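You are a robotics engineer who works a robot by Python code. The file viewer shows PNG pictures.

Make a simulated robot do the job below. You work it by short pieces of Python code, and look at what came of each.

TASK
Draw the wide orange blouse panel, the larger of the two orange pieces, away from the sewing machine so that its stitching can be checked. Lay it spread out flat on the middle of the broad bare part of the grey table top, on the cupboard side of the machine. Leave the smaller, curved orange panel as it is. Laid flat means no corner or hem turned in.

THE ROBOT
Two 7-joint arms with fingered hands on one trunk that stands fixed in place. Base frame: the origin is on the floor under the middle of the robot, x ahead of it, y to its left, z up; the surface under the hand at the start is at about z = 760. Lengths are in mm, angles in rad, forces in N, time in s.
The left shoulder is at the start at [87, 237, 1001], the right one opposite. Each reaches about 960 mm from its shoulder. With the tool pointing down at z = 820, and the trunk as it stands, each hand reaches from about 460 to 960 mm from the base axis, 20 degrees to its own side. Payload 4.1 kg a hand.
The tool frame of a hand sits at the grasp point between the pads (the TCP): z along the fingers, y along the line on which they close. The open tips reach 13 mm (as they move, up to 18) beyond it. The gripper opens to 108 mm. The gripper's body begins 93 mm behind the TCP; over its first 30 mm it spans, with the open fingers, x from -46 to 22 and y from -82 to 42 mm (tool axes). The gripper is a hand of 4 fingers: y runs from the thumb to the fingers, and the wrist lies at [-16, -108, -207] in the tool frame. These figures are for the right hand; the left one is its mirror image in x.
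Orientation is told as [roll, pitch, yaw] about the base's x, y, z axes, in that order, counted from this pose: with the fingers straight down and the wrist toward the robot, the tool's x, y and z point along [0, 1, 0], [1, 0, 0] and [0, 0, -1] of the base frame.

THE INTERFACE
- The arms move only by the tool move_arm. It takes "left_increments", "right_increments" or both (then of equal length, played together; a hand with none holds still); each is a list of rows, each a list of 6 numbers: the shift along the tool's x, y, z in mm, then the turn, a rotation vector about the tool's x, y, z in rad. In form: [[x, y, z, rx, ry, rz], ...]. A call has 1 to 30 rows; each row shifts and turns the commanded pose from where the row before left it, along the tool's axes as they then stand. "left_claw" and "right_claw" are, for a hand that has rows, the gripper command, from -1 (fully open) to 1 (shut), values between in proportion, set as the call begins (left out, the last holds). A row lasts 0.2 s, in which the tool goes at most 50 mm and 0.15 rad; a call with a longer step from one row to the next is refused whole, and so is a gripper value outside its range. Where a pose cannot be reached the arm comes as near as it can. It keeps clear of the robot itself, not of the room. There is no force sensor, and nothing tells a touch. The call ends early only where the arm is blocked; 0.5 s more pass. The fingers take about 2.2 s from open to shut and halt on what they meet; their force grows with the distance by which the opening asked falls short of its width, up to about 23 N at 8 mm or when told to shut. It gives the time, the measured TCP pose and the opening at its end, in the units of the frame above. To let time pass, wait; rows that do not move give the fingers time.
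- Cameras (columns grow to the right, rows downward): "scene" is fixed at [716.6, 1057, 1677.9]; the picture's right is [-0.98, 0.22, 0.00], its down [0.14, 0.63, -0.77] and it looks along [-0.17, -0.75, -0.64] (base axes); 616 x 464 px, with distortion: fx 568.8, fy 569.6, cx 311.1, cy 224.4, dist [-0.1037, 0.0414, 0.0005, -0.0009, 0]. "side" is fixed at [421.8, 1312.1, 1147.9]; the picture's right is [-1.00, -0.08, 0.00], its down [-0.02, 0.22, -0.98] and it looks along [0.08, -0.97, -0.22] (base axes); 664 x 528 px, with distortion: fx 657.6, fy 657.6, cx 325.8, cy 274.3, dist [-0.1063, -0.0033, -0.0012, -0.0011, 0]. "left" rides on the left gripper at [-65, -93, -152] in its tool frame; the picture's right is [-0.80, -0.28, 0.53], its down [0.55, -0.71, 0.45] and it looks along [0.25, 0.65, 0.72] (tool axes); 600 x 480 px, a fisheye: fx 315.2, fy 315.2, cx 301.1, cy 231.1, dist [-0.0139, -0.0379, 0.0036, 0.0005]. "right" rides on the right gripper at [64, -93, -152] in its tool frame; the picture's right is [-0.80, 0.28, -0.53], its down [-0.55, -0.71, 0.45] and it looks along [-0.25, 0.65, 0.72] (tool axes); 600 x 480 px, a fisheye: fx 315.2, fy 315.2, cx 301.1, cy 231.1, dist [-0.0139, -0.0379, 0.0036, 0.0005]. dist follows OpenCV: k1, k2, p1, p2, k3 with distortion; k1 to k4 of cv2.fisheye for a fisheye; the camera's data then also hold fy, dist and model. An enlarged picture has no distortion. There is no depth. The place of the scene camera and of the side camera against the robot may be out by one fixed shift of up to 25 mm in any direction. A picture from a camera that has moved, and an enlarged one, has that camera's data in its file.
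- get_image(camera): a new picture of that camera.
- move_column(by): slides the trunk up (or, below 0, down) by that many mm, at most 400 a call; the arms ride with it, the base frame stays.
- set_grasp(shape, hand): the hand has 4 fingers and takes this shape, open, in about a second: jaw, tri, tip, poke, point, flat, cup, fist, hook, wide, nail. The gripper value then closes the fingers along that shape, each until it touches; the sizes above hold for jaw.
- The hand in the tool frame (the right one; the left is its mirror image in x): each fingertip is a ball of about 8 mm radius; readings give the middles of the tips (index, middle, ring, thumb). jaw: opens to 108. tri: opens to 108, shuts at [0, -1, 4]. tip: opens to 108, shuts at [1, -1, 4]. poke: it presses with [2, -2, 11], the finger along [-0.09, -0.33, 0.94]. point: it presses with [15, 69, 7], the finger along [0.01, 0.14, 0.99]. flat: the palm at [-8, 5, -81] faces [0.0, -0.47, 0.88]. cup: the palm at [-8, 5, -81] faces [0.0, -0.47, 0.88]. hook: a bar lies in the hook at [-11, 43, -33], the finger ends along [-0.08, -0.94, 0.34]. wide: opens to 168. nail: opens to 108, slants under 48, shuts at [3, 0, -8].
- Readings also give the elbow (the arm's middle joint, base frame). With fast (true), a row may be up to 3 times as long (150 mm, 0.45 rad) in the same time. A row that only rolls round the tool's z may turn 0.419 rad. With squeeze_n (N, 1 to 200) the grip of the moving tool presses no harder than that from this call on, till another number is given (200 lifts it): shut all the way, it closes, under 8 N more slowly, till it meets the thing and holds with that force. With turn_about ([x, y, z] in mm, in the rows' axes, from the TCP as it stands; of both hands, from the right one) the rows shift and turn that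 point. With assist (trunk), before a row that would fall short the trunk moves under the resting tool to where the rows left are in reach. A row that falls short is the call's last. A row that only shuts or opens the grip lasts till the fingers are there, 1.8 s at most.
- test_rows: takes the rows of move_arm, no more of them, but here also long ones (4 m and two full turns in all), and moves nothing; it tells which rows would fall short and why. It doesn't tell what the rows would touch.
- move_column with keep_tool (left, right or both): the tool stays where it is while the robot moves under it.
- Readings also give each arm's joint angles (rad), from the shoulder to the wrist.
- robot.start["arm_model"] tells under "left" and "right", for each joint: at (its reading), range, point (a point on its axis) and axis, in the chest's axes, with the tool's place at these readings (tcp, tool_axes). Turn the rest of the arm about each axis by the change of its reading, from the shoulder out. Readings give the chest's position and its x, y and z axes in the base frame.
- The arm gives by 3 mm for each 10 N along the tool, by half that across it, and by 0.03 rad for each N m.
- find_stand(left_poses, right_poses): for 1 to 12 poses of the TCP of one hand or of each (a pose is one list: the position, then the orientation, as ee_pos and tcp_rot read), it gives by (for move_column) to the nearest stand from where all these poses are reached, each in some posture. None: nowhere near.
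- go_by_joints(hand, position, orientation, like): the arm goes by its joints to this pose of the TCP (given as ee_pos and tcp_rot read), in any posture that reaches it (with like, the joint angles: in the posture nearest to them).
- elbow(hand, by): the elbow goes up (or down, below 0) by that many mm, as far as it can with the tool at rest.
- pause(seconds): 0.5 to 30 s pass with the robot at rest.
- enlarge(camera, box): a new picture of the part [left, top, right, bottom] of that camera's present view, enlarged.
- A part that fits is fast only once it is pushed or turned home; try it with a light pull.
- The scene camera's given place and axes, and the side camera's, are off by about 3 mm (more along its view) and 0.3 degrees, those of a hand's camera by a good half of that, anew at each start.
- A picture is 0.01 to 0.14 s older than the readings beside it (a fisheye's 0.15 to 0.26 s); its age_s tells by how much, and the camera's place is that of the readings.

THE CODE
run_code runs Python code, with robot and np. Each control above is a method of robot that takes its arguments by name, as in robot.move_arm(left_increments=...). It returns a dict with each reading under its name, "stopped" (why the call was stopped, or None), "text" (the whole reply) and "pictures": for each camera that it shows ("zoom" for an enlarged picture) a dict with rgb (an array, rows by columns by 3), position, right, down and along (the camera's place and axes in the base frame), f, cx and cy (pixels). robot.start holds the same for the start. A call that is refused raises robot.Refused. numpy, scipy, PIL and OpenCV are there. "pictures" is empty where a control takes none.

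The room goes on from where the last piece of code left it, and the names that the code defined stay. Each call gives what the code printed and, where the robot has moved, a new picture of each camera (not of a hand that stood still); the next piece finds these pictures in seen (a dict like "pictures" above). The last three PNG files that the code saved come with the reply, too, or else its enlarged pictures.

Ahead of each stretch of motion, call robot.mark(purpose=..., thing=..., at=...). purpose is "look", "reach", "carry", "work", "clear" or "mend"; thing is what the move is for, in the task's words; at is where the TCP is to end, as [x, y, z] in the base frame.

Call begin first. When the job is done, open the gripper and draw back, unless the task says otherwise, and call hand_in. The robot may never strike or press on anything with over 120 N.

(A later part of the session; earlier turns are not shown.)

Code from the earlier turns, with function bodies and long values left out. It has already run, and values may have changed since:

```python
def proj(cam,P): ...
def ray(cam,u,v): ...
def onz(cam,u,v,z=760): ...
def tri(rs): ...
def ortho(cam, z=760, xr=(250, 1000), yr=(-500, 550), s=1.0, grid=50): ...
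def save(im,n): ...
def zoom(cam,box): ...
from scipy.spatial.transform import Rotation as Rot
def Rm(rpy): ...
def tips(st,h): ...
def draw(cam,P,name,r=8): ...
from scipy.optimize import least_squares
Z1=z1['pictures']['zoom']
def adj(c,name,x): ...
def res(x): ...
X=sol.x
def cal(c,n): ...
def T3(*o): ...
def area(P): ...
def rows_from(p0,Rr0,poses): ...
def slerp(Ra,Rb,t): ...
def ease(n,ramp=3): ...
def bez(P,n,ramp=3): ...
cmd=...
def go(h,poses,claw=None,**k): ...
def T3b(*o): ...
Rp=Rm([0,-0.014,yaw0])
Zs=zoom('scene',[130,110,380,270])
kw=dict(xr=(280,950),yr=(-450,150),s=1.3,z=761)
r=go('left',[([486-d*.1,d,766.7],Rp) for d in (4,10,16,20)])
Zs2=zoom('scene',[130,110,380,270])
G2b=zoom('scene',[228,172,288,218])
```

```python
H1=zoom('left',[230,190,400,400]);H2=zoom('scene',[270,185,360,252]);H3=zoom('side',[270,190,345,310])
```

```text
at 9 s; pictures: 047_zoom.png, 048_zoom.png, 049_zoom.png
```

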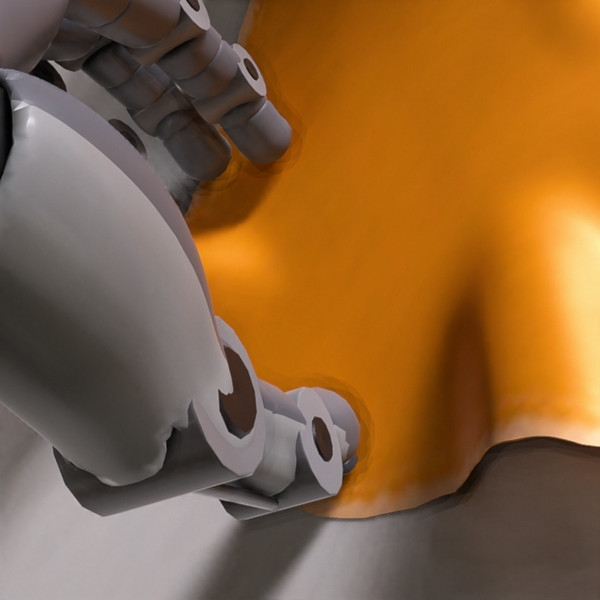

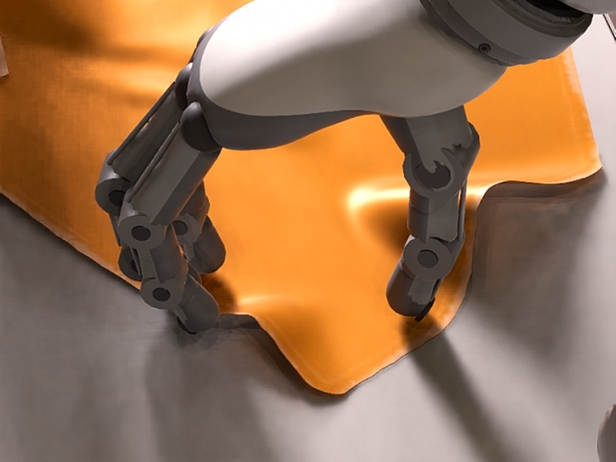

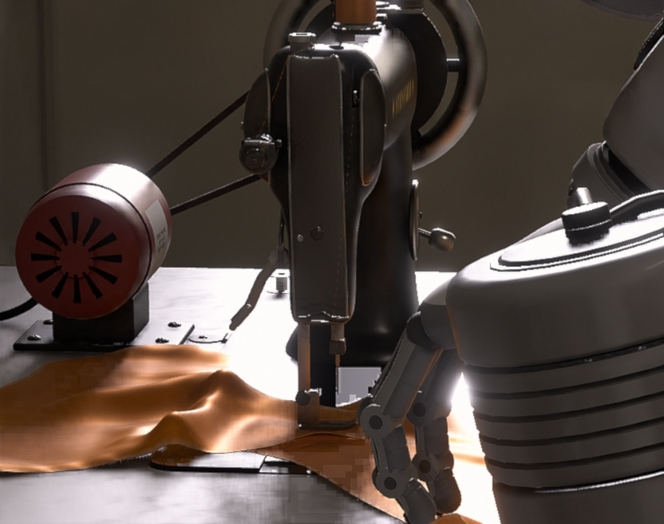

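```python
robot.mark(purpose='reach',thing='wide orange blouse panel',at=[483,7,772])
r=go('left',[([485,y,767.2],Rp) for y in (15,11,10,10,10,10,10,10,10)],claw=1)
H1=zoom('left',[230,190,400,400]);H2=zoom('scene',[270,185,360,252])
```

```text
t 11.5 stopped None cmd [485.   10.  767.2] meas [483.9, 8.9, 773.0] [-0.006, -0.026, -0.349] gap 7.4
 tips tool [[-9.1, 9.5, 3.9], [9.5, 8.4, 1.8], [26.8, 6.9, -0.5], [-2.2, -2.4, -0.3]] 
 tips base [[489.8, -3.0, 769.4], [495.1, 14.9, 771.4], [499.5, 31.7, 773.5], [480.9, 7.7, 773.3]]
at 13 s; pictures: scene, left, side, 051_zoom.png, 052_zoom.png
```

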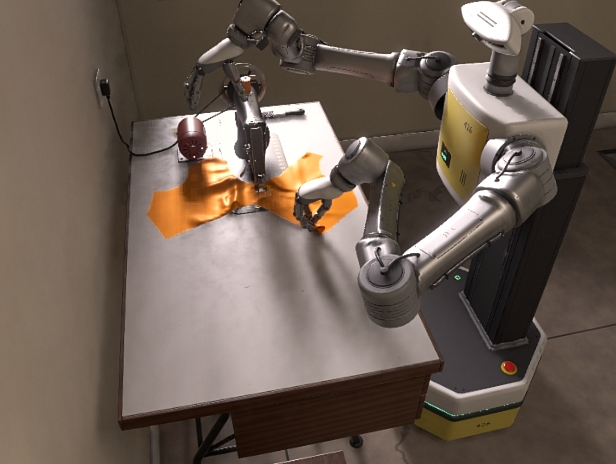

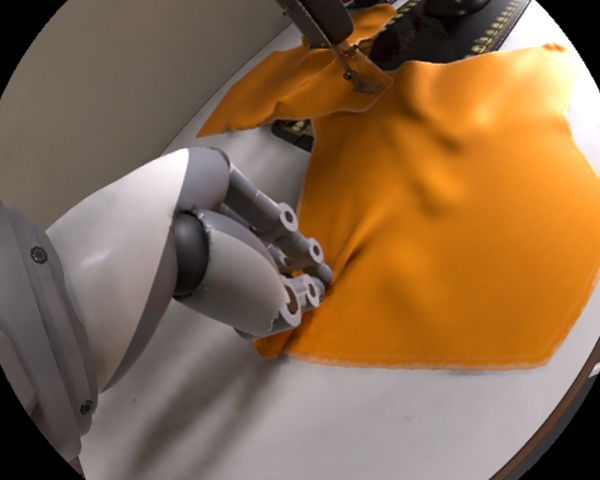

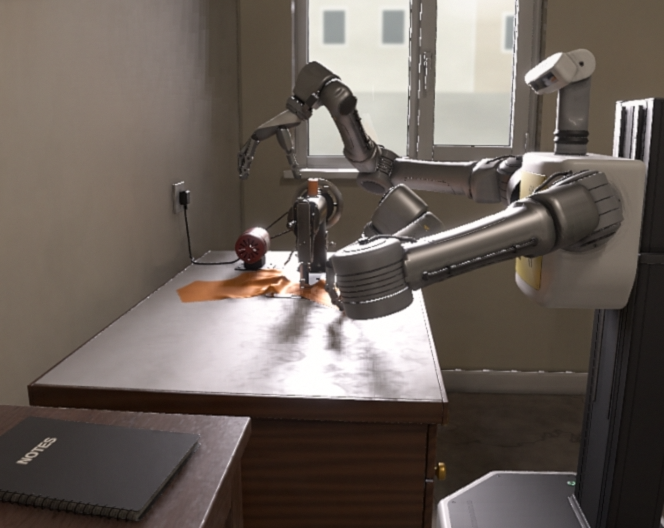

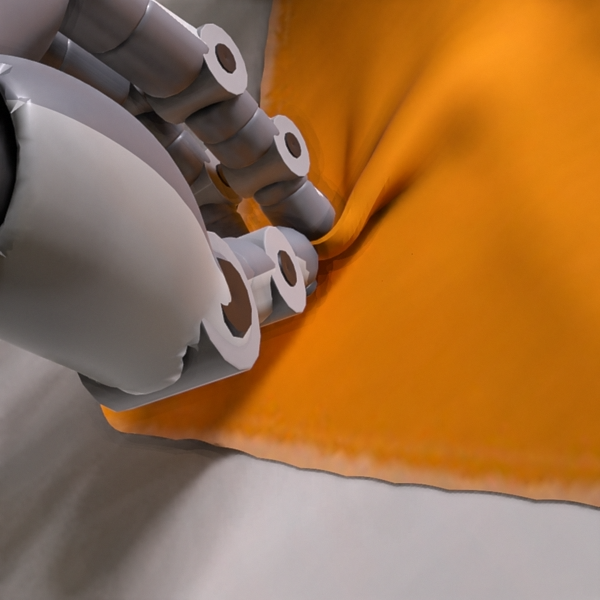

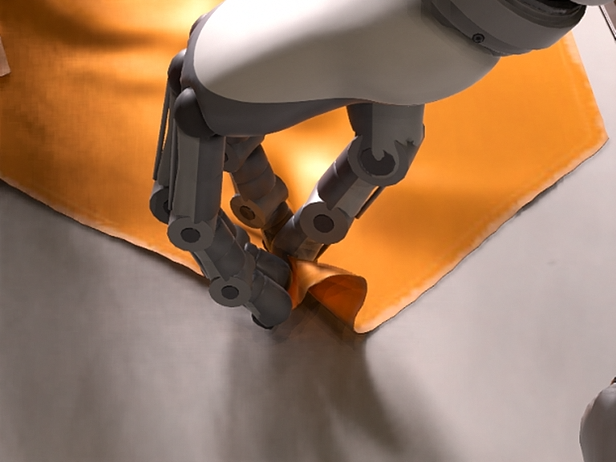

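```python
robot.mark(purpose='work',thing='wide orange blouse panel',at=[479,36,782])
r=go('left',[([485,11,773],Rp),([484,15,778],Rp),([483,21,780],Rp),([482,27,780],Rp),([481,33,780],Rp),([480,37,780],Rp)])
H1=zoom('left',[230,190,400,400]);H2=zoom('scene',[225,150,375,262])
```

```text
t 15.2 stopped stopped in row 6 (left hand): the arm was blocked; the commanded pose is now the measured one cmd [480.  37. 780.] meas [479.5, 32.5, 782.3] [-0.009, -0.017, -0.351] gap 0.0
 tips tool [[-11.4, 6.7, 6.5], [11.9, 4.2, 2.6], [27.5, 0.2, 0.9], [-1.6, -0.3, 1.7]] 
 tips base [[482.0, 19.4, 776.0], [487.6, 42.2, 779.7], [489.2, 58.2, 781.2], [478.7, 31.1, 780.6]]
at 15 s; pictures: scene, left, side, 055_zoom.png, 056_zoom.png
```

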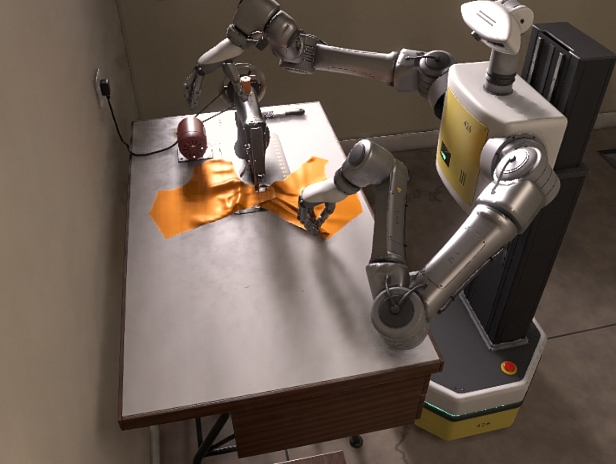

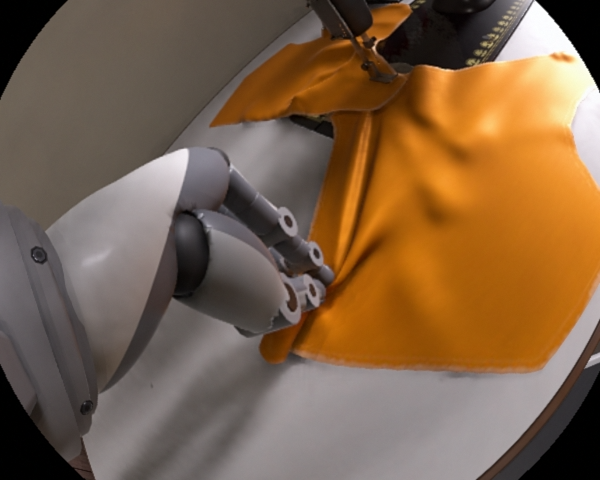

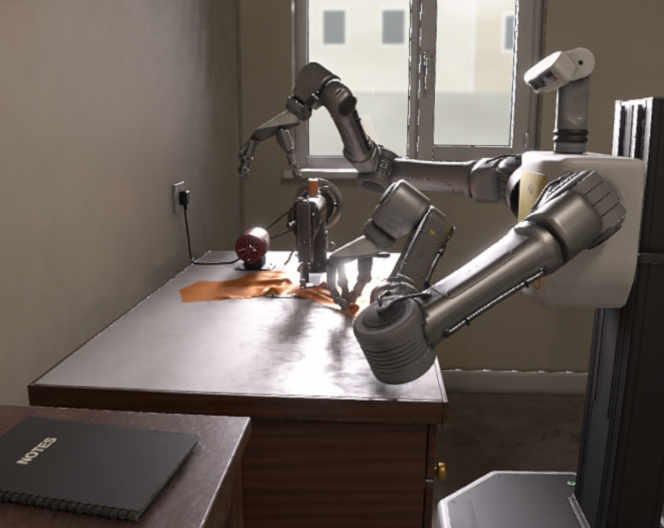

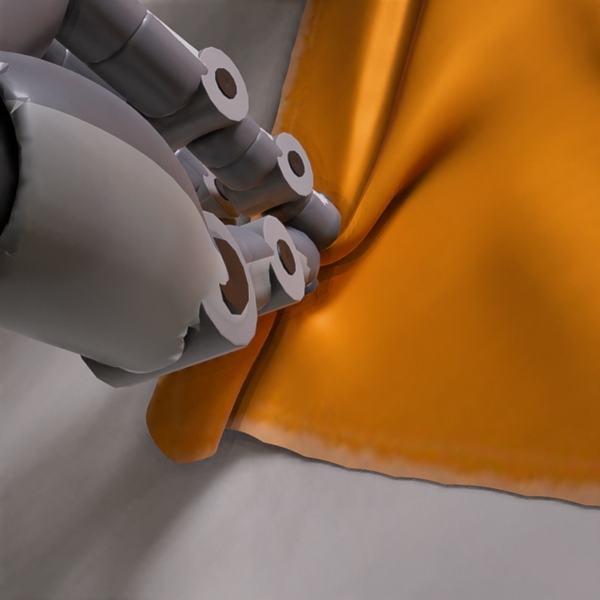

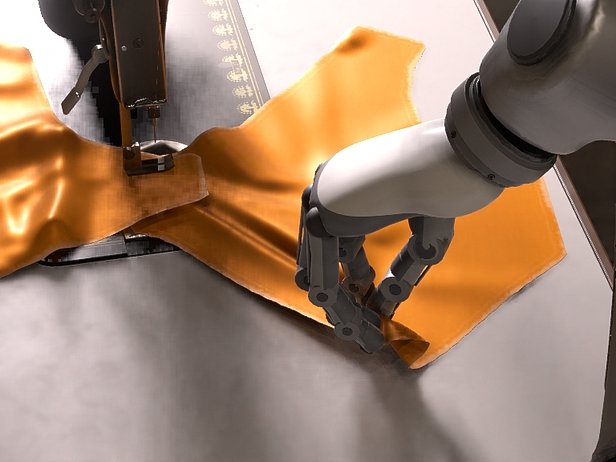

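```python
print(r['text'])
E1=zoom('side',[320,280,470,420]);E2=zoom('scene',[340,270,460,380])
Zs3=zoom('scene',[130,110,380,270])
save(np.hstack([ortho(adj(Z1,'scene',X),**kw),ortho(adj(Zs3,'scene',X),**kw)]),'o1.png')
save(E1['rgb'],'e1.png');save(E2['rgb'],'e2.png')
```

```text
t: 15.2
left_ee_pos: [479.5, 32.5, 782.3]
left_tcp_rot: [-0.009, -0.017, -0.351]
left_finger_gap: 0.0
left_shape: jaw
left_fingertips: [[-11.4, 6.7, 6.5], [11.9, 4.2, 2.6], [27.5, 0.2, 0.9], [-1.6, -0.3, 1.7]]
left_joint angles: [0.92, 0.614, -0.979, 2.519, 0.609, -1.869, 1.3]
left_elbow: [393.9, 389.8, 827.4]
right_ee_pos: [672.8, -182.9, 1020.6]
right_tcp_rot: [-0.001, 0.001, 0.0]
right_finger_gap: 107.7
right_shape: jaw
right_fingertips: [[8.9, 60.8, 4.5], [-10.2, 61.7, 4.1], [-28.3, 62.3, 0.1], [-7.5, -61.3, 2.1]]
right_joint angles: [1.34, 0.864, -0.616, 1.902, 1.087, -1.881, 1.052]
right_elbow: [420.1, -430.2, 1016.8]
left joints allow a turn about the tool's z of: [4.538, -1.222]
trunk travel left (down, up): [-500.0, 440.0]
chest position: [4.0, -0.5, 992.7]
chest axes: [[1.0, 0.0001, -0.0043], [-0.0001, 1.0, 0.0005], [0.0043, -0.0005, 1.0]]
stopped in row 6 (left hand): the arm was blocked; the commanded pose is now the measured one
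at 15 s; pictures: o1.png, e1.png, e2.png
```

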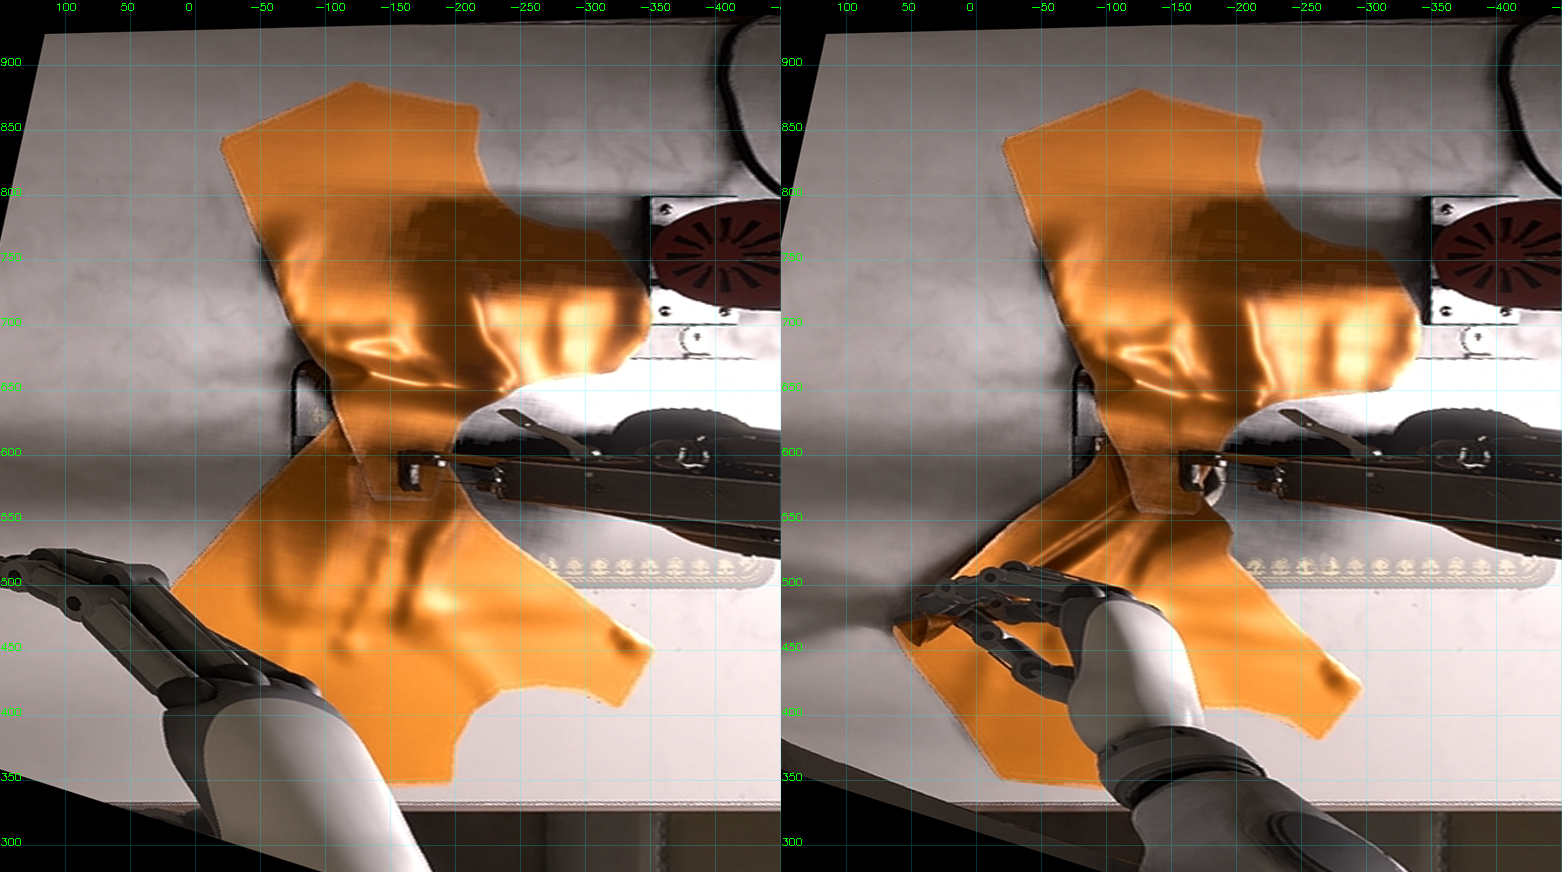

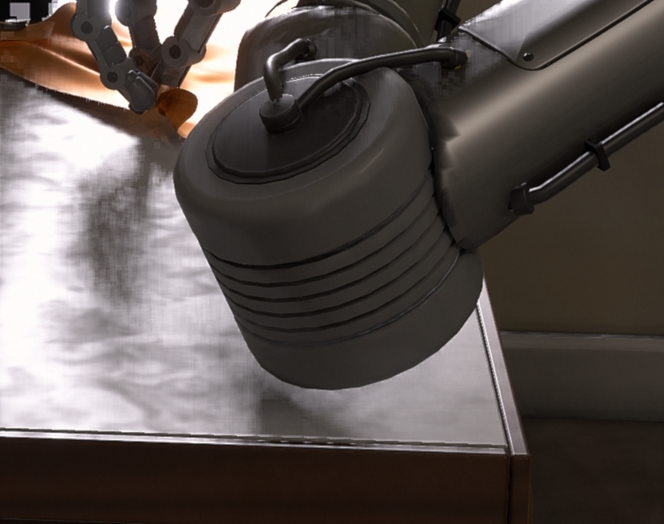

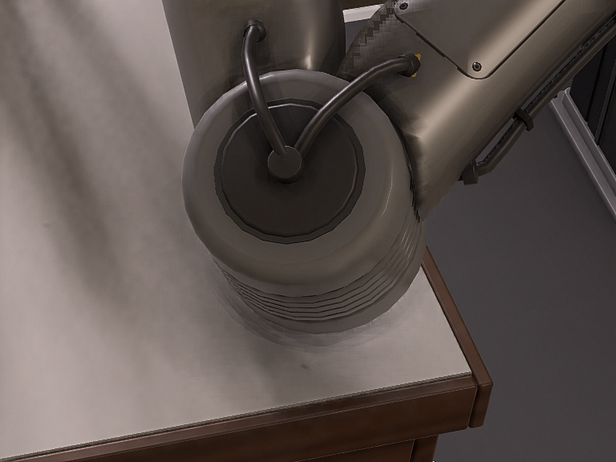

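```python
AM=robot.start['arm_model']
def fk(h,q,chest,axes=np.eye(3)):
    m=AM[h];R=np.eye(3);t=np.zeros(3);pts=[]
    for i in range(7):
        p=np.array(m['point'][i]);a=np.array(m['axis'][i]);a/=np.linalg.norm(a)
        pts.append(R@p+t)
        Ri=Rot.from_rotvec(a*(q[i]-m['at'][i])).as_matrix()
        t=t+R@(p-Ri@p);R=R@Ri
    C=np.array(axes).T
    return chest+C@(R@np.array(m['tcp'])+t),C@R@np.array(m['tool_axes']).T,[chest+C@p for p in pts]
ch=np.array(r['chest position']);ax=r['chest axes']
p,R,pts=fk('left',r['left_joint angles'],ch,ax);print(p,np.array(pts))
def ik(h,P,Rt,chest,ez,q0):
    def f(q):
        p,R,pts=fk(h,q,chest,ax)
        return np.r_[p-P,300*Rot.from_matrix(R.T@Rt).as_rotvec(),(pts[3][2]-ez)*.3]
    s=least_squares(f,q0);return s.x,s.cost,fk(h,s.x,chest,ax)[2][3]
Rn=Rm(r['left_tcp_rot']);q0=np.array(r['left_joint angles'])
print(np.array(AM['left']['range']).T)
for up in (0,100,150,200):
    for ez in (830,930,1030):
        print(up,ez+up/2,*ik('left',p,Rn,ch+[0,0,up],ez+up/2,q0))
for P,yw in (([480,110,780],-.35),([560,220,780],-.35),([690,360,780],-.6)):
  for up in (0,150):
    print(P,up,*ik('left',np.array(P),Rm([0,0,yw]),ch+[0,0,up],950+up/2,q0))
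```

```text
[475.58  31.72 784.84] [[  70.29  164.11  993.2 ]
 [  87.58  235.19 1001.54]
 [ 174.47  288.71  948.77]
 [ 394.28  387.12  827.11]
 [ 390.55  282.53  861.57]
 [ 376.     87.27  989.35]
 [ 407.87   75.26  946.17]]
[[-1.15 -0.4  -2.57  0.03 -2.86 -2.01 -3.  ]
 [ 2.97  2.57  2.57  2.51  2.86  2.01  3.  ]]
0 830.0 [ 0.93  0.62 -0.98  2.52  0.62 -1.86  1.31] 2.3469113758004098e-26 [395.35 388.26 830.  ]
0 930.0 [ 1.17  0.8  -1.24  2.54  0.69 -1.64  1.54] 7.807780831584281e-26 [416.9  421.22 930.  ]
0 1030.0 [ 1.45  0.89 -1.55  2.54  0.69 -1.41  1.74] 7.54299499882524e-26 [ 424.6   423.15 1030.  ]
100 880.0 [ 0.76  0.64 -1.17  2.41  0.34 -1.66  1.26] 2.5321620116696348e-26 [350.02 407.68 880.  ]
100 980.0 [ 1.05  0.77 -1.47  2.43  0.39 -1.49  1.56] 1.072349679955708e-25 [397.95 426.55 980.  ]
100 1080.0 [ 1.36  0.81 -1.81  2.43  0.38 -1.32  1.84] 4.063643576130766e-24 [ 430.62  410.71 1080.  ]
150 905.0 [ 0.68  0.63 -1.23  2.32  0.22 -1.56  1.23] 2.969288737124857e-26 [324.54 411.39 905.  ]
150 1005.0 [ 0.99  0.75 -1.56  2.34  0.27 -1.42  1.57] 5.503822732948836e-24 [ 387.02  426.16 1005.  ]
150 1105.0 [ 1.31  0.77 -1.91  2.34  0.26 -1.27  1.9 ] 6.447150758779741e-26 [ 432.19  401.65 1105.  ]
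200 930.0 [ 0.59  0.61 -1.25  2.22  0.12 -1.45  1.2 ] 1.739793040492432e-22 [296.98 410.73 930.  ]
200 1030.0 [ 0.92  0.72 -1.62  2.23  0.17 -1.34  1.58] 2.95772732961083e-26 [ 375.04  423.66 1030.  ]
200 1130.0 [ 1.27  0.71 -1.99  2.23  0.16 -1.21  1.96] 1.4528555384998688e-24 [ 432.7   390.58 1130.  ]
[480, 110, 780] 0 [ 1.08  1.05 -1.2   2.6   0.71 -1.48  1.42] 6.662444332945898e-27 [360.2  501.38 950.  ]
[480, 110, 780] 150 [ 0.9   0.97 -1.52  2.39  0.26 -1.28  1.47] 1.3512572674006865e-25 [ 338.95  496.68 1025.  ]
[560, 220, 780] 0 [ 0.86  1.25 -0.91  2.38  0.88 -1.22  1.01] 5.699567813671913e-23 [283.74 561.39 950.  ]
[560, 220, 780] 150 [ 0.67  1.13 -1.13  2.21  0.5  -1.02  1.06] 1.2612333243717717e-26 [ 269.26  549.53 1025.  ]
[690, 360, 780] 0 [ 0.86  1.22 -0.73  1.76  1.41 -1.04  0.06] 4.3272285376001636e-26 [290.66 557.12 950.  ]
[690, 360, 780] 150 [ 0.69  1.08 -0.81  1.64  1.25 -0.84 -0.01] 6.717663651784156e-26 [ 284.88  539.77 1025.  ]
at 15 s; pictures: none, as the robot has not moved
```

```python
robot.mark(purpose='mend',thing='left elbow clear of the table top',at=[480,33,782])
r=robot.move_column(by=150,keep_tool='left')
print(r['text'])
```

```text
t: 18.1
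left_ee_pos: [480.2, 33.2, 781.5]
left_tcp_rot: [-0.008, -0.017, -0.351]
left_finger_gap: 0.0
left_shape: jaw
left_fingertips: [[-11.4, 6.7, 6.5], [11.9, 4.2, 2.6], [27.5, 0.2, 0.9], [-1.6, -0.3, 1.7]]
left_joint angles: [0.675, 0.628, -1.229, 2.325, 0.216, -1.564, 1.234]
left_elbow: [325.8, 411.7, 904.0]
right_ee_pos: [673.3, -183.0, 1169.1]
right_tcp_rot: [-0.003, 0.001, 0.0]
right_finger_gap: 107.7
right_shape: jaw
right_fingertips: [[8.9, 60.8, 4.5], [-10.2, 61.7, 4.1], [-28.3, 62.3, 0.1], [-7.5, -61.3, 2.1]]
right_joint angles: [1.344, 0.864, -0.616, 1.902, 1.091, -1.883, 1.054]
right_elbow: [422.4, -430.7, 1166.8]
trunk travel left (down, up): [-650.0, 290.0]
chest position: [5.1, -0.5, 1141.2]
chest axes: [[1.0, 0.0, -0.0043], [0.0, 1.0, 0.0005], [0.0043, -0.0005, 1.0]]
at 18 s; pictures: scene, right, side
```

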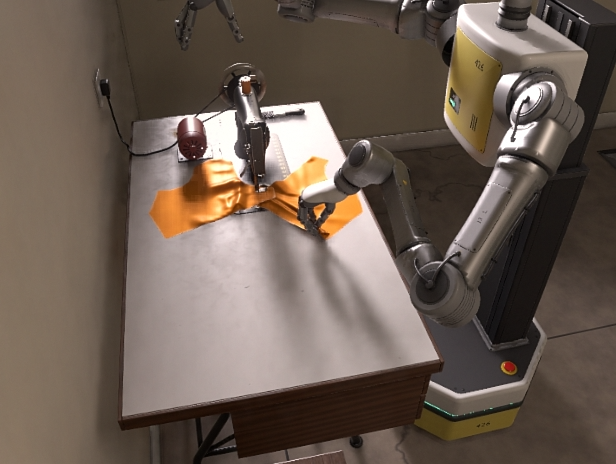

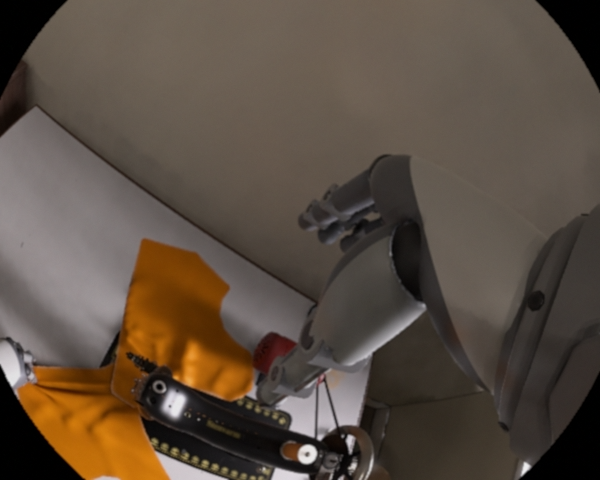

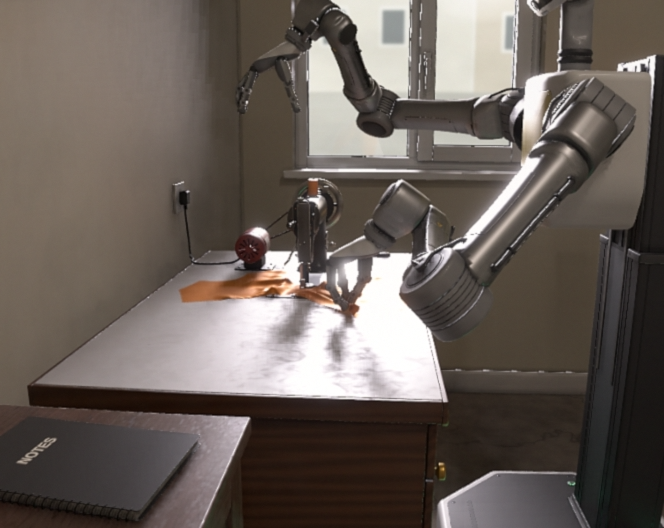

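```python
robot.mark(purpose='mend',thing='left elbow clear of the table top',at=[480,33,782])
r=robot.elbow(hand='left',by=100)
print(r['left_ee_pos'],r['left_tcp_rot'],r['left_elbow'],r['left_joint angles'],r['stopped'])
G2c=zoom('scene',[228,172,288,218]);G1c=zoom('left',[320,30,430,140])
```

```text
[480.0, 33.4, 781.6] [-0.006, -0.021, -0.35] [387.4, 423.8, 1008.8] [1.0, 0.756, -1.574, 2.342, 0.265, -1.419, 1.588] None
at 19 s; pictures: scene, side, 064_zoom.png, 065_zoom.png
```

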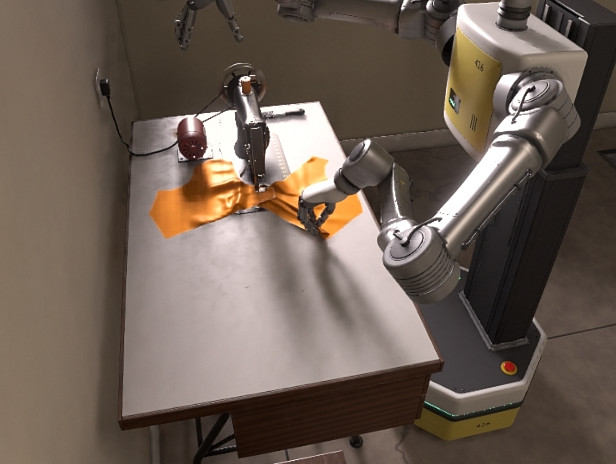

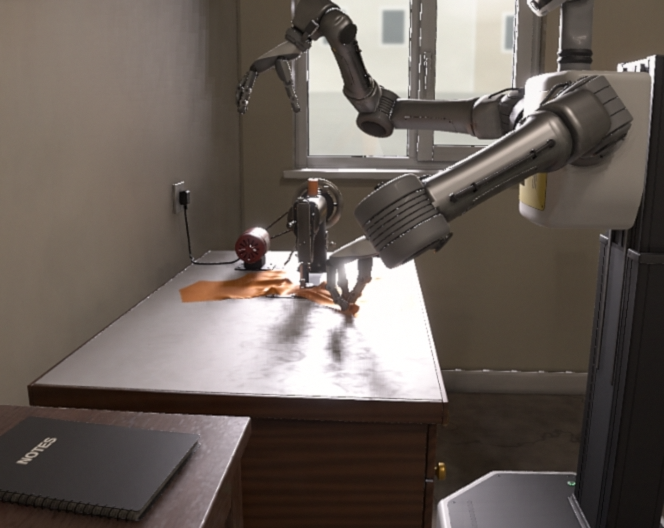

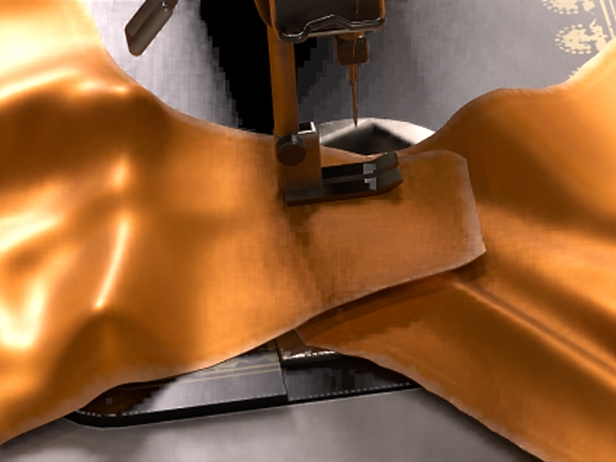

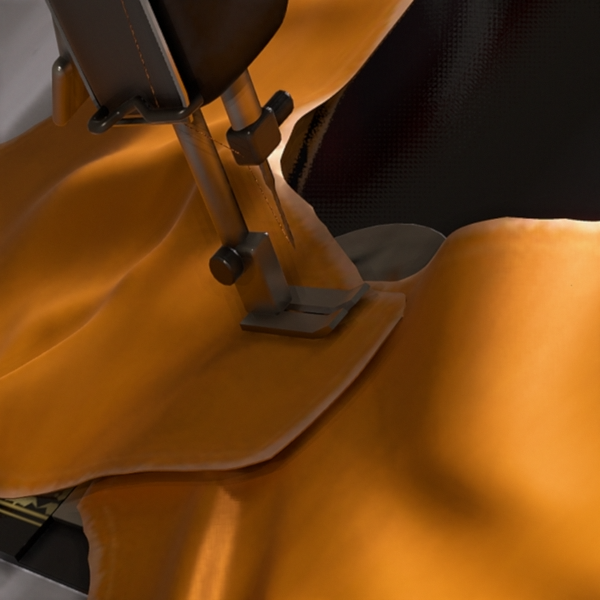

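```python
cmd['left']=(np.array(r['left_ee_pos']),Rm(r['left_tcp_rot']))
p0,Rc=cmd['left']
robot.mark(purpose='work',thing='wide orange blouse panel',at=[487,63,781])
r=go('left',[(p0+np.array([7,30,-1])*t,Rc) for t in ease(6,1)])
print(r['left_elbow'],r['left_joint angles'])
Zs4=zoom('scene',[130,110,380,270])
save(np.hstack([ortho(adj(Z1,'scene',X),**kw),ortho(adj(Zs4,'scene',X),**kw)]),'o1.png')
save(zoom('scene',[228,172,288,218])['rgb'],'g.png')
```

```text
t 21.0 stopped None cmd [487.   63.4 780.6] meas [485.9, 63.2, 782.5] [-0.009, -0.018, -0.351] gap 0.0
 tips tool [[-11.4, 6.7, 6.5], [11.9, 4.2, 2.6], [27.5, 0.2, 0.9], [-1.6, -0.3, 1.7]] 
 tips base [[488.4, 50.1, 776.2], [494.0, 72.9, 779.9], [495.6, 88.9, 781.4], [485.1, 61.8, 780.8]]
[375.2, 457.5, 1023.1] [0.981, 0.845, -1.578, 2.353, 0.251, -1.342, 1.562]
at 21 s; pictures: scene, left, side, o1.png, g.png
```

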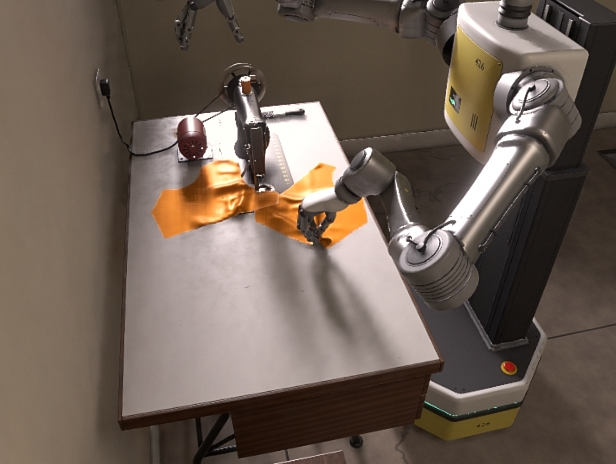

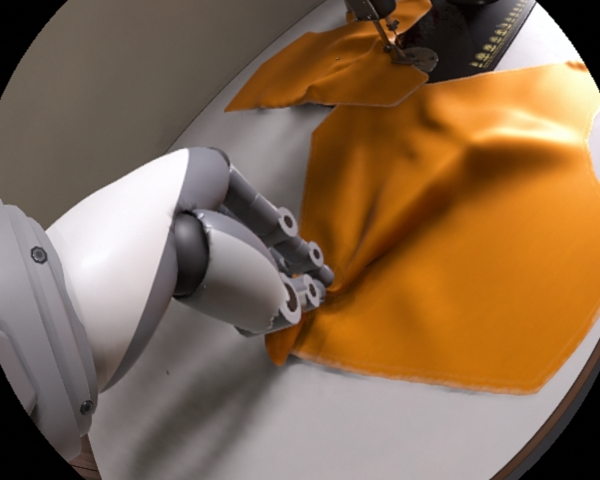

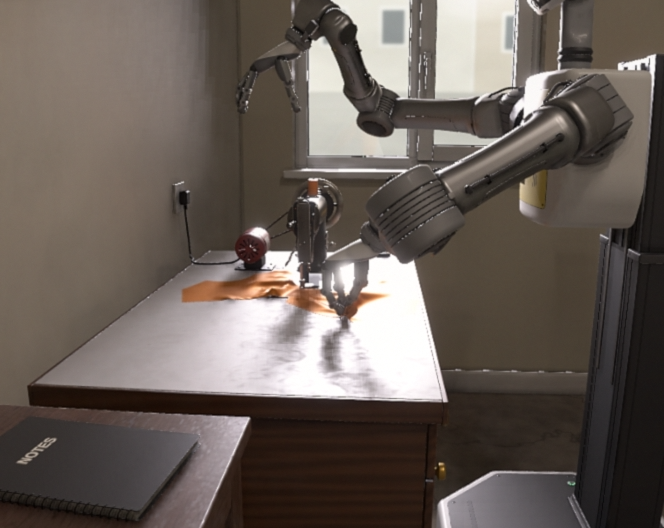

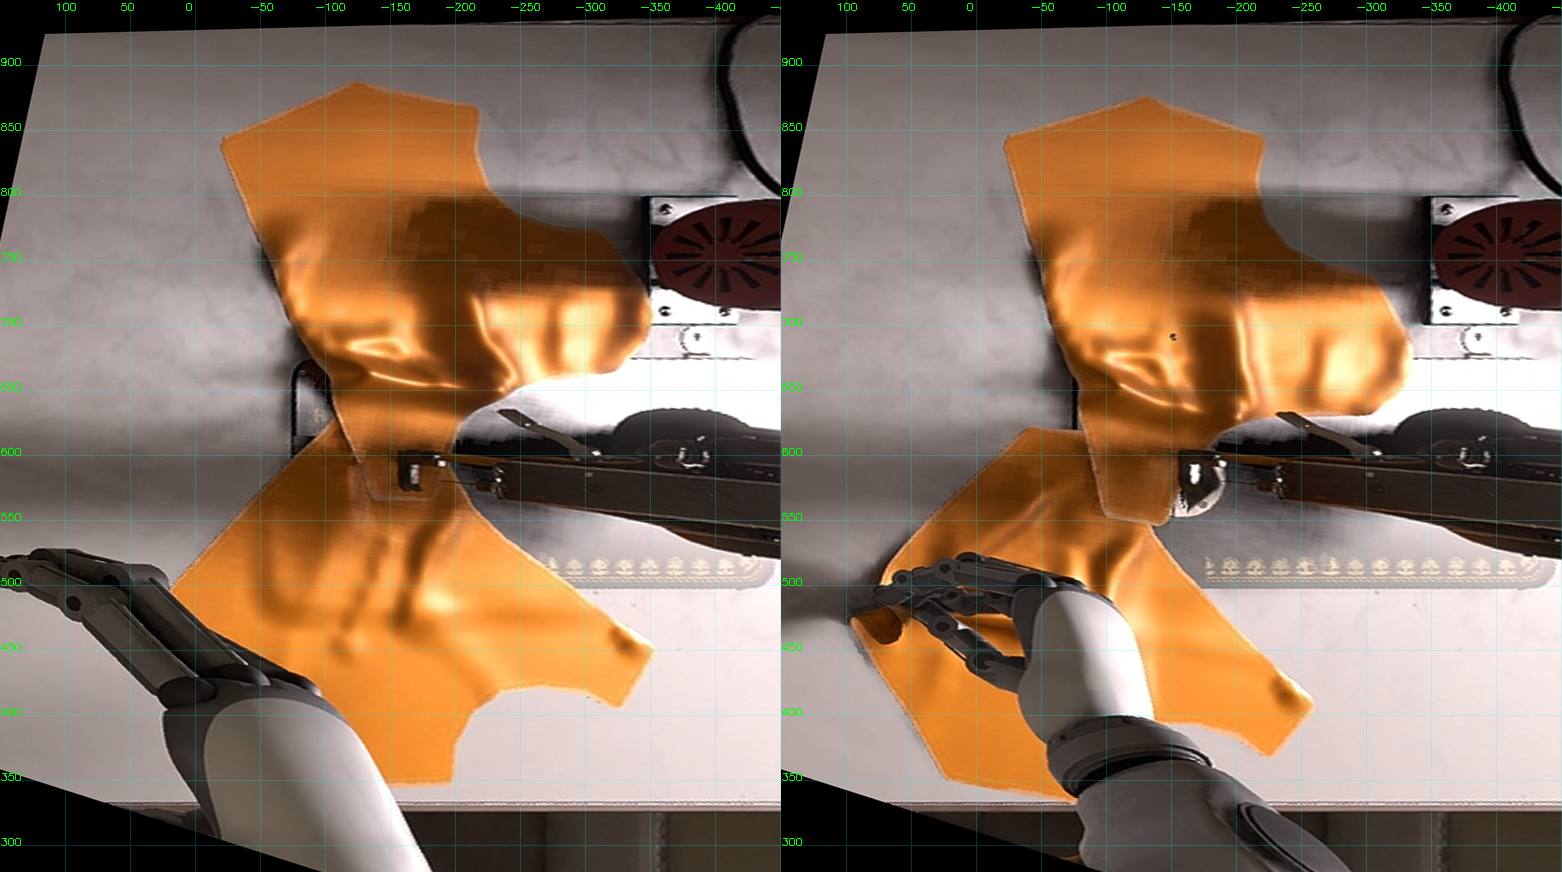

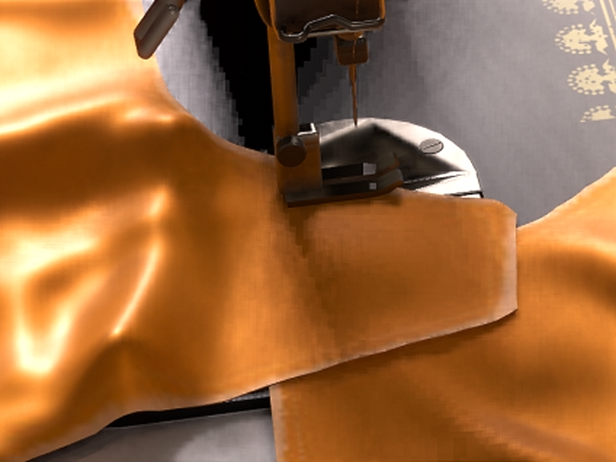

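```python
p0,Rc=cmd['left']
robot.mark(purpose='carry',thing='wide orange blouse panel',at=[520,135,780])
Pp,e=bez([p0,p0+[10,38,-1],[521,135,778]],8,2)
r=go('left',[(p,Rc) for p in Pp])
print(r['left_elbow'],r['left_joint angles'])
Zs5=zoom('scene',[130,110,420,330])
kw2=dict(xr=(280,950),yr=(-400,250),s=1.2,z=761)
save(np.hstack([ortho(adj(Zs4,'scene',X),**kw2),ortho(adj(Zs5,'scene',X),**kw2)]),'o1.png')
```

```text
t 24.0 stopped None cmd [521. 135. 778.] meas [518.7, 135.2, 777.3] [-0.009, -0.018, -0.351] gap 0.0
 tips tool [[-11.4, 6.7, 6.5], [11.9, 4.2, 2.6], [27.5, 0.2, 0.9], [-1.6, -0.3, 1.7]] 
 tips base [[521.2, 122.1, 771.0], [526.8, 144.9, 774.7], [528.4, 160.9, 776.2], [517.9, 133.8, 775.6]]
[335.9, 512.6, 1055.1] [0.962, 1.042, -1.55, 2.313, 0.283, -1.119, 1.475]
at 24 s; pictures: scene, left, side, o1.png
```

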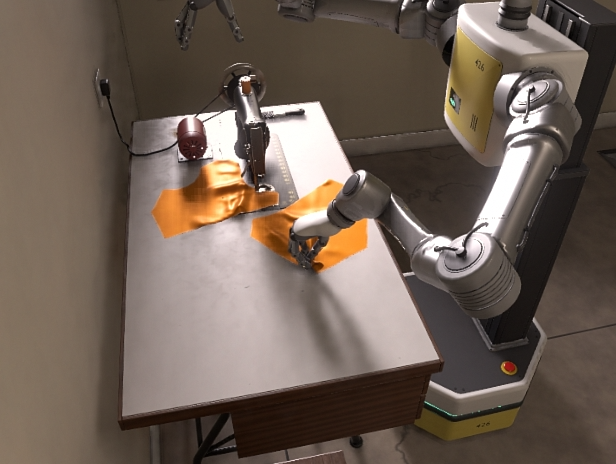

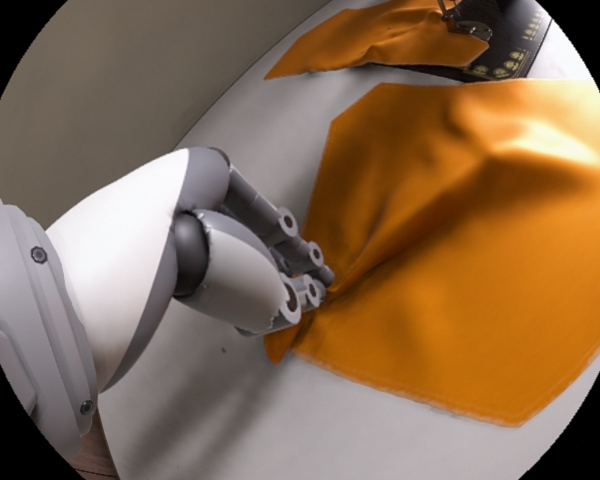

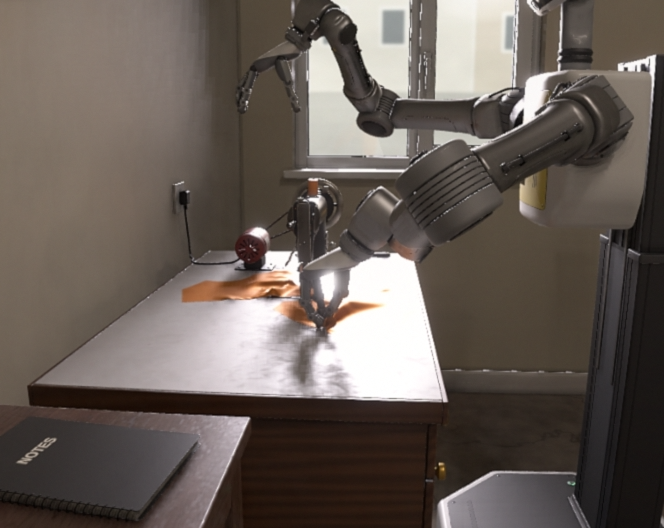

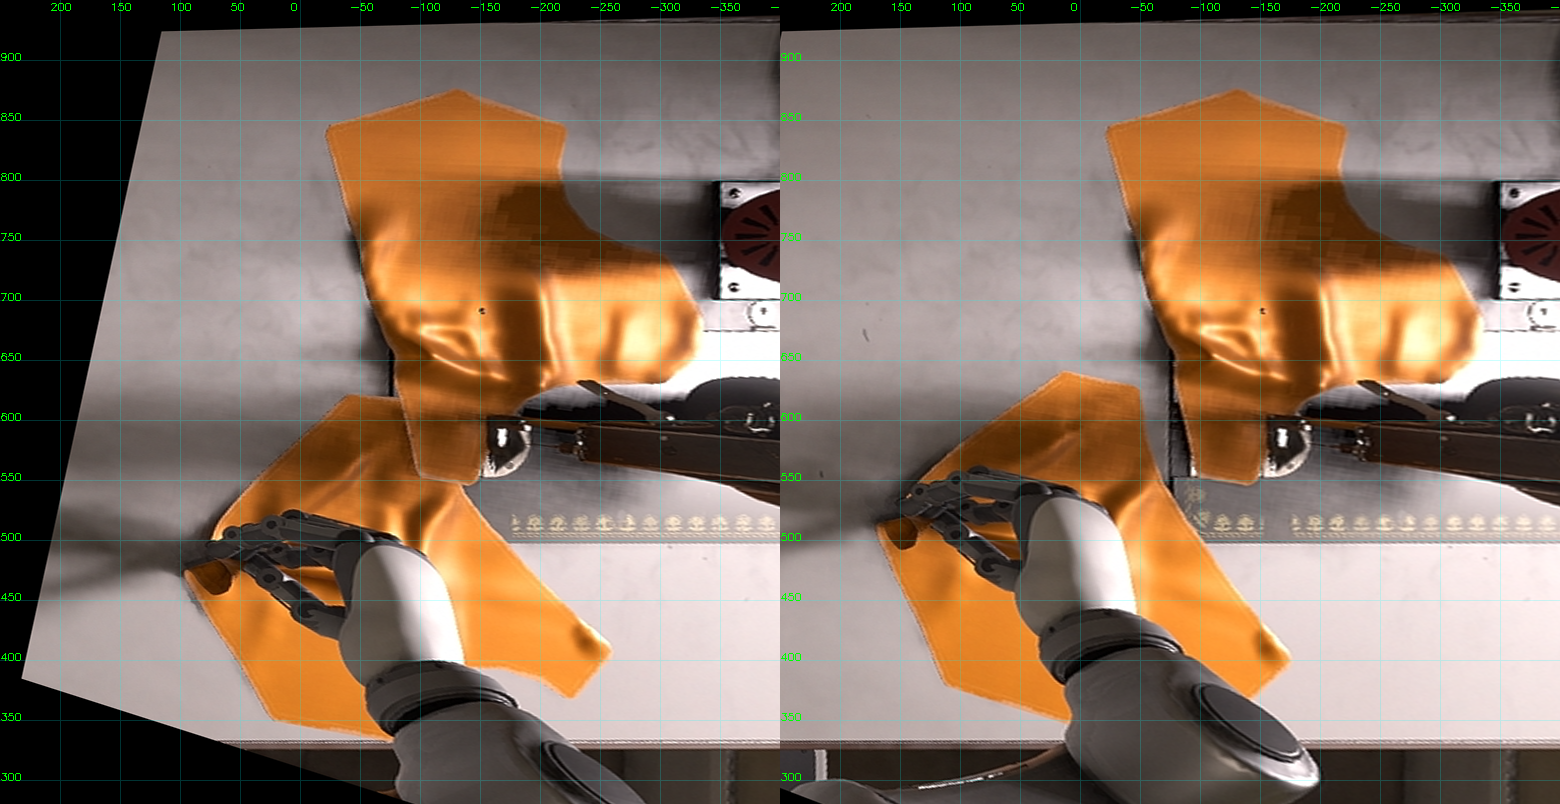

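```python
p0,Rc=cmd['left']
Rf=Rot.from_euler('z',-0.47).as_matrix()@Rc
Pp,e=bez([p0,p0+[45,55,3],[701,291,781]],14,3)
path=[(p,slerp(Rc,Rf,t)) for p,t in zip(Pp,e)]
print(robot.test_rows(left_increments=rows_from(p0,Rc,path))['text'])
print(ik('left',Pp[-1],Rf,np.array(r['chest position']),1050,np.array(r['left_joint angles'])))
robot.mark(purpose='carry',thing='wide orange blouse panel',at=[700,290,781])
r=go('left',path)
print(r['left_elbow'],r['left_joint angles'])
Zs6=zoom('scene',[110,170,420,400])
kw3=dict(xr=(300,950),yr=(-150,480),s=1.3,z=761)
save(np.hstack([ortho(adj(Zs6,'scene',X),**kw3),ortho(r['pictures']['left'] if 'left' in r['pictures'] else robot.get_image(camera='left')['pictures']['left'],**kw3)]),'o1.png')
```

```text
every row is in reach
left fingertips at the last pose, as now bent (base frame): [[696.0, 278.0, 776.0], [710.0, 295.0, 779.0], [719.0, 309.0, 781.0], [697.0, 290.0, 781.0]]
(array([ 0.87,  1.05, -1.02,  1.61,  1.43, -0.76, -0.18]), np.float64(7.339183602959912e-26), array([ 327.04,  519.66, 1050.  ]))
t 27.4 stopped None cmd [701. 291. 781.] meas [700.2, 290.6, 781.7] [-0.007, -0.021, -0.819] gap 0.0
 tips tool [[-10.9, 6.9, 4.8], [11.9, 4.2, 2.6], [27.5, 0.2, 0.9], [-2.9, -1.4, 1.7]] 
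 tips base [[697.0, 278.0, 777.1], [711.8, 295.6, 779.1], [720.4, 309.2, 780.6], [697.1, 289.6, 780.0]]
[374.5, 492.6, 1189.3] [1.424, 1.11, -1.88, 1.632, 1.843, -0.284, -0.218]
at 27 s; pictures: scene, left, side, o1.png
```

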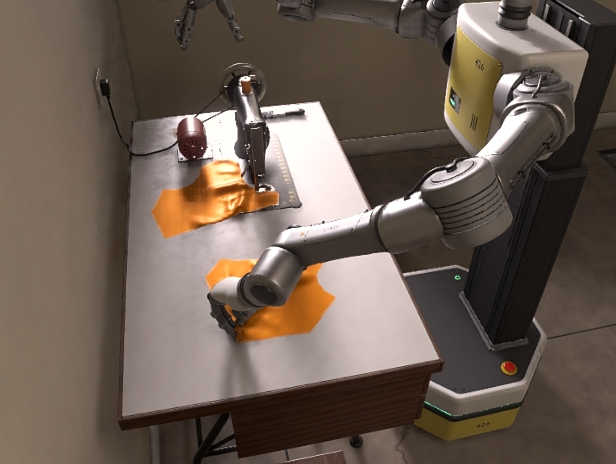

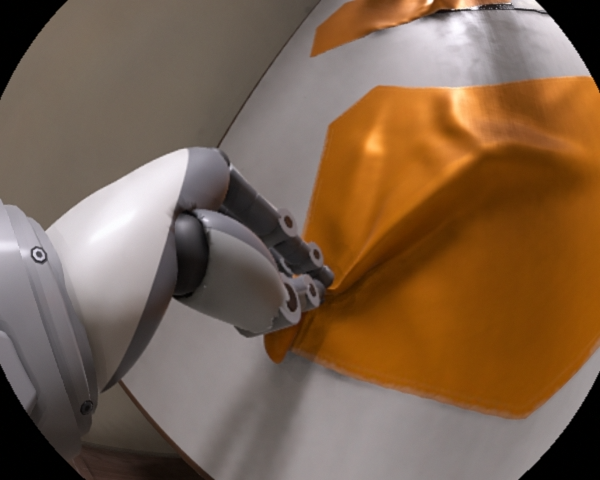

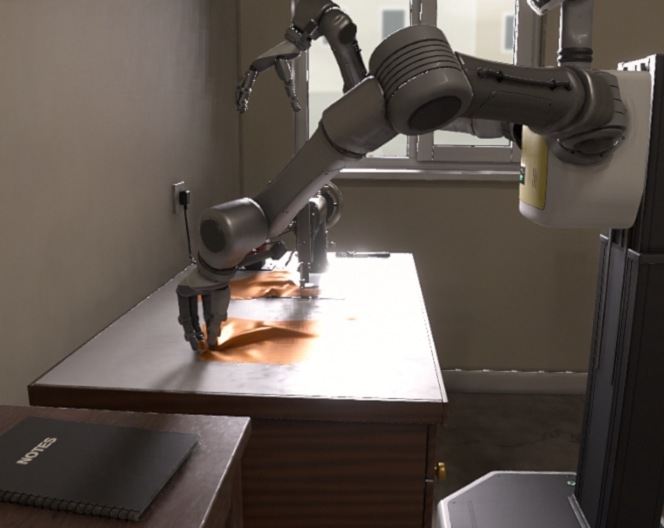

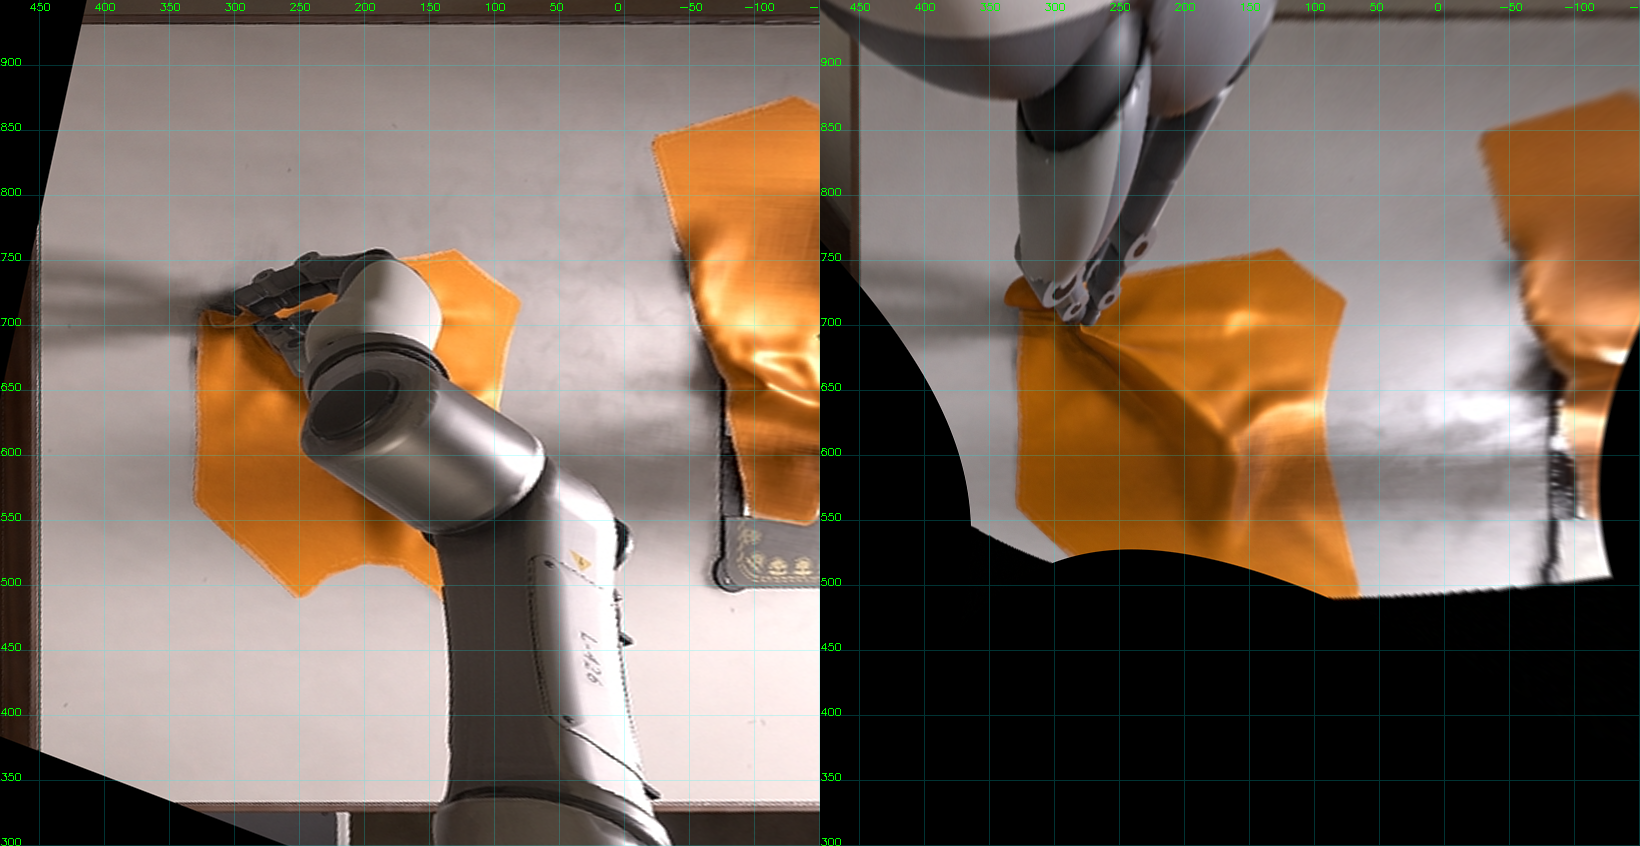

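```python
J1=zoom('left',[230,220,390,390]);J2=zoom('scene',[195,280,285,350]);J3=zoom('side',[170,300,290,385])
```

```text
at 27 s; pictures: 079_zoom.png, 080_zoom.png, 081_zoom.png
```

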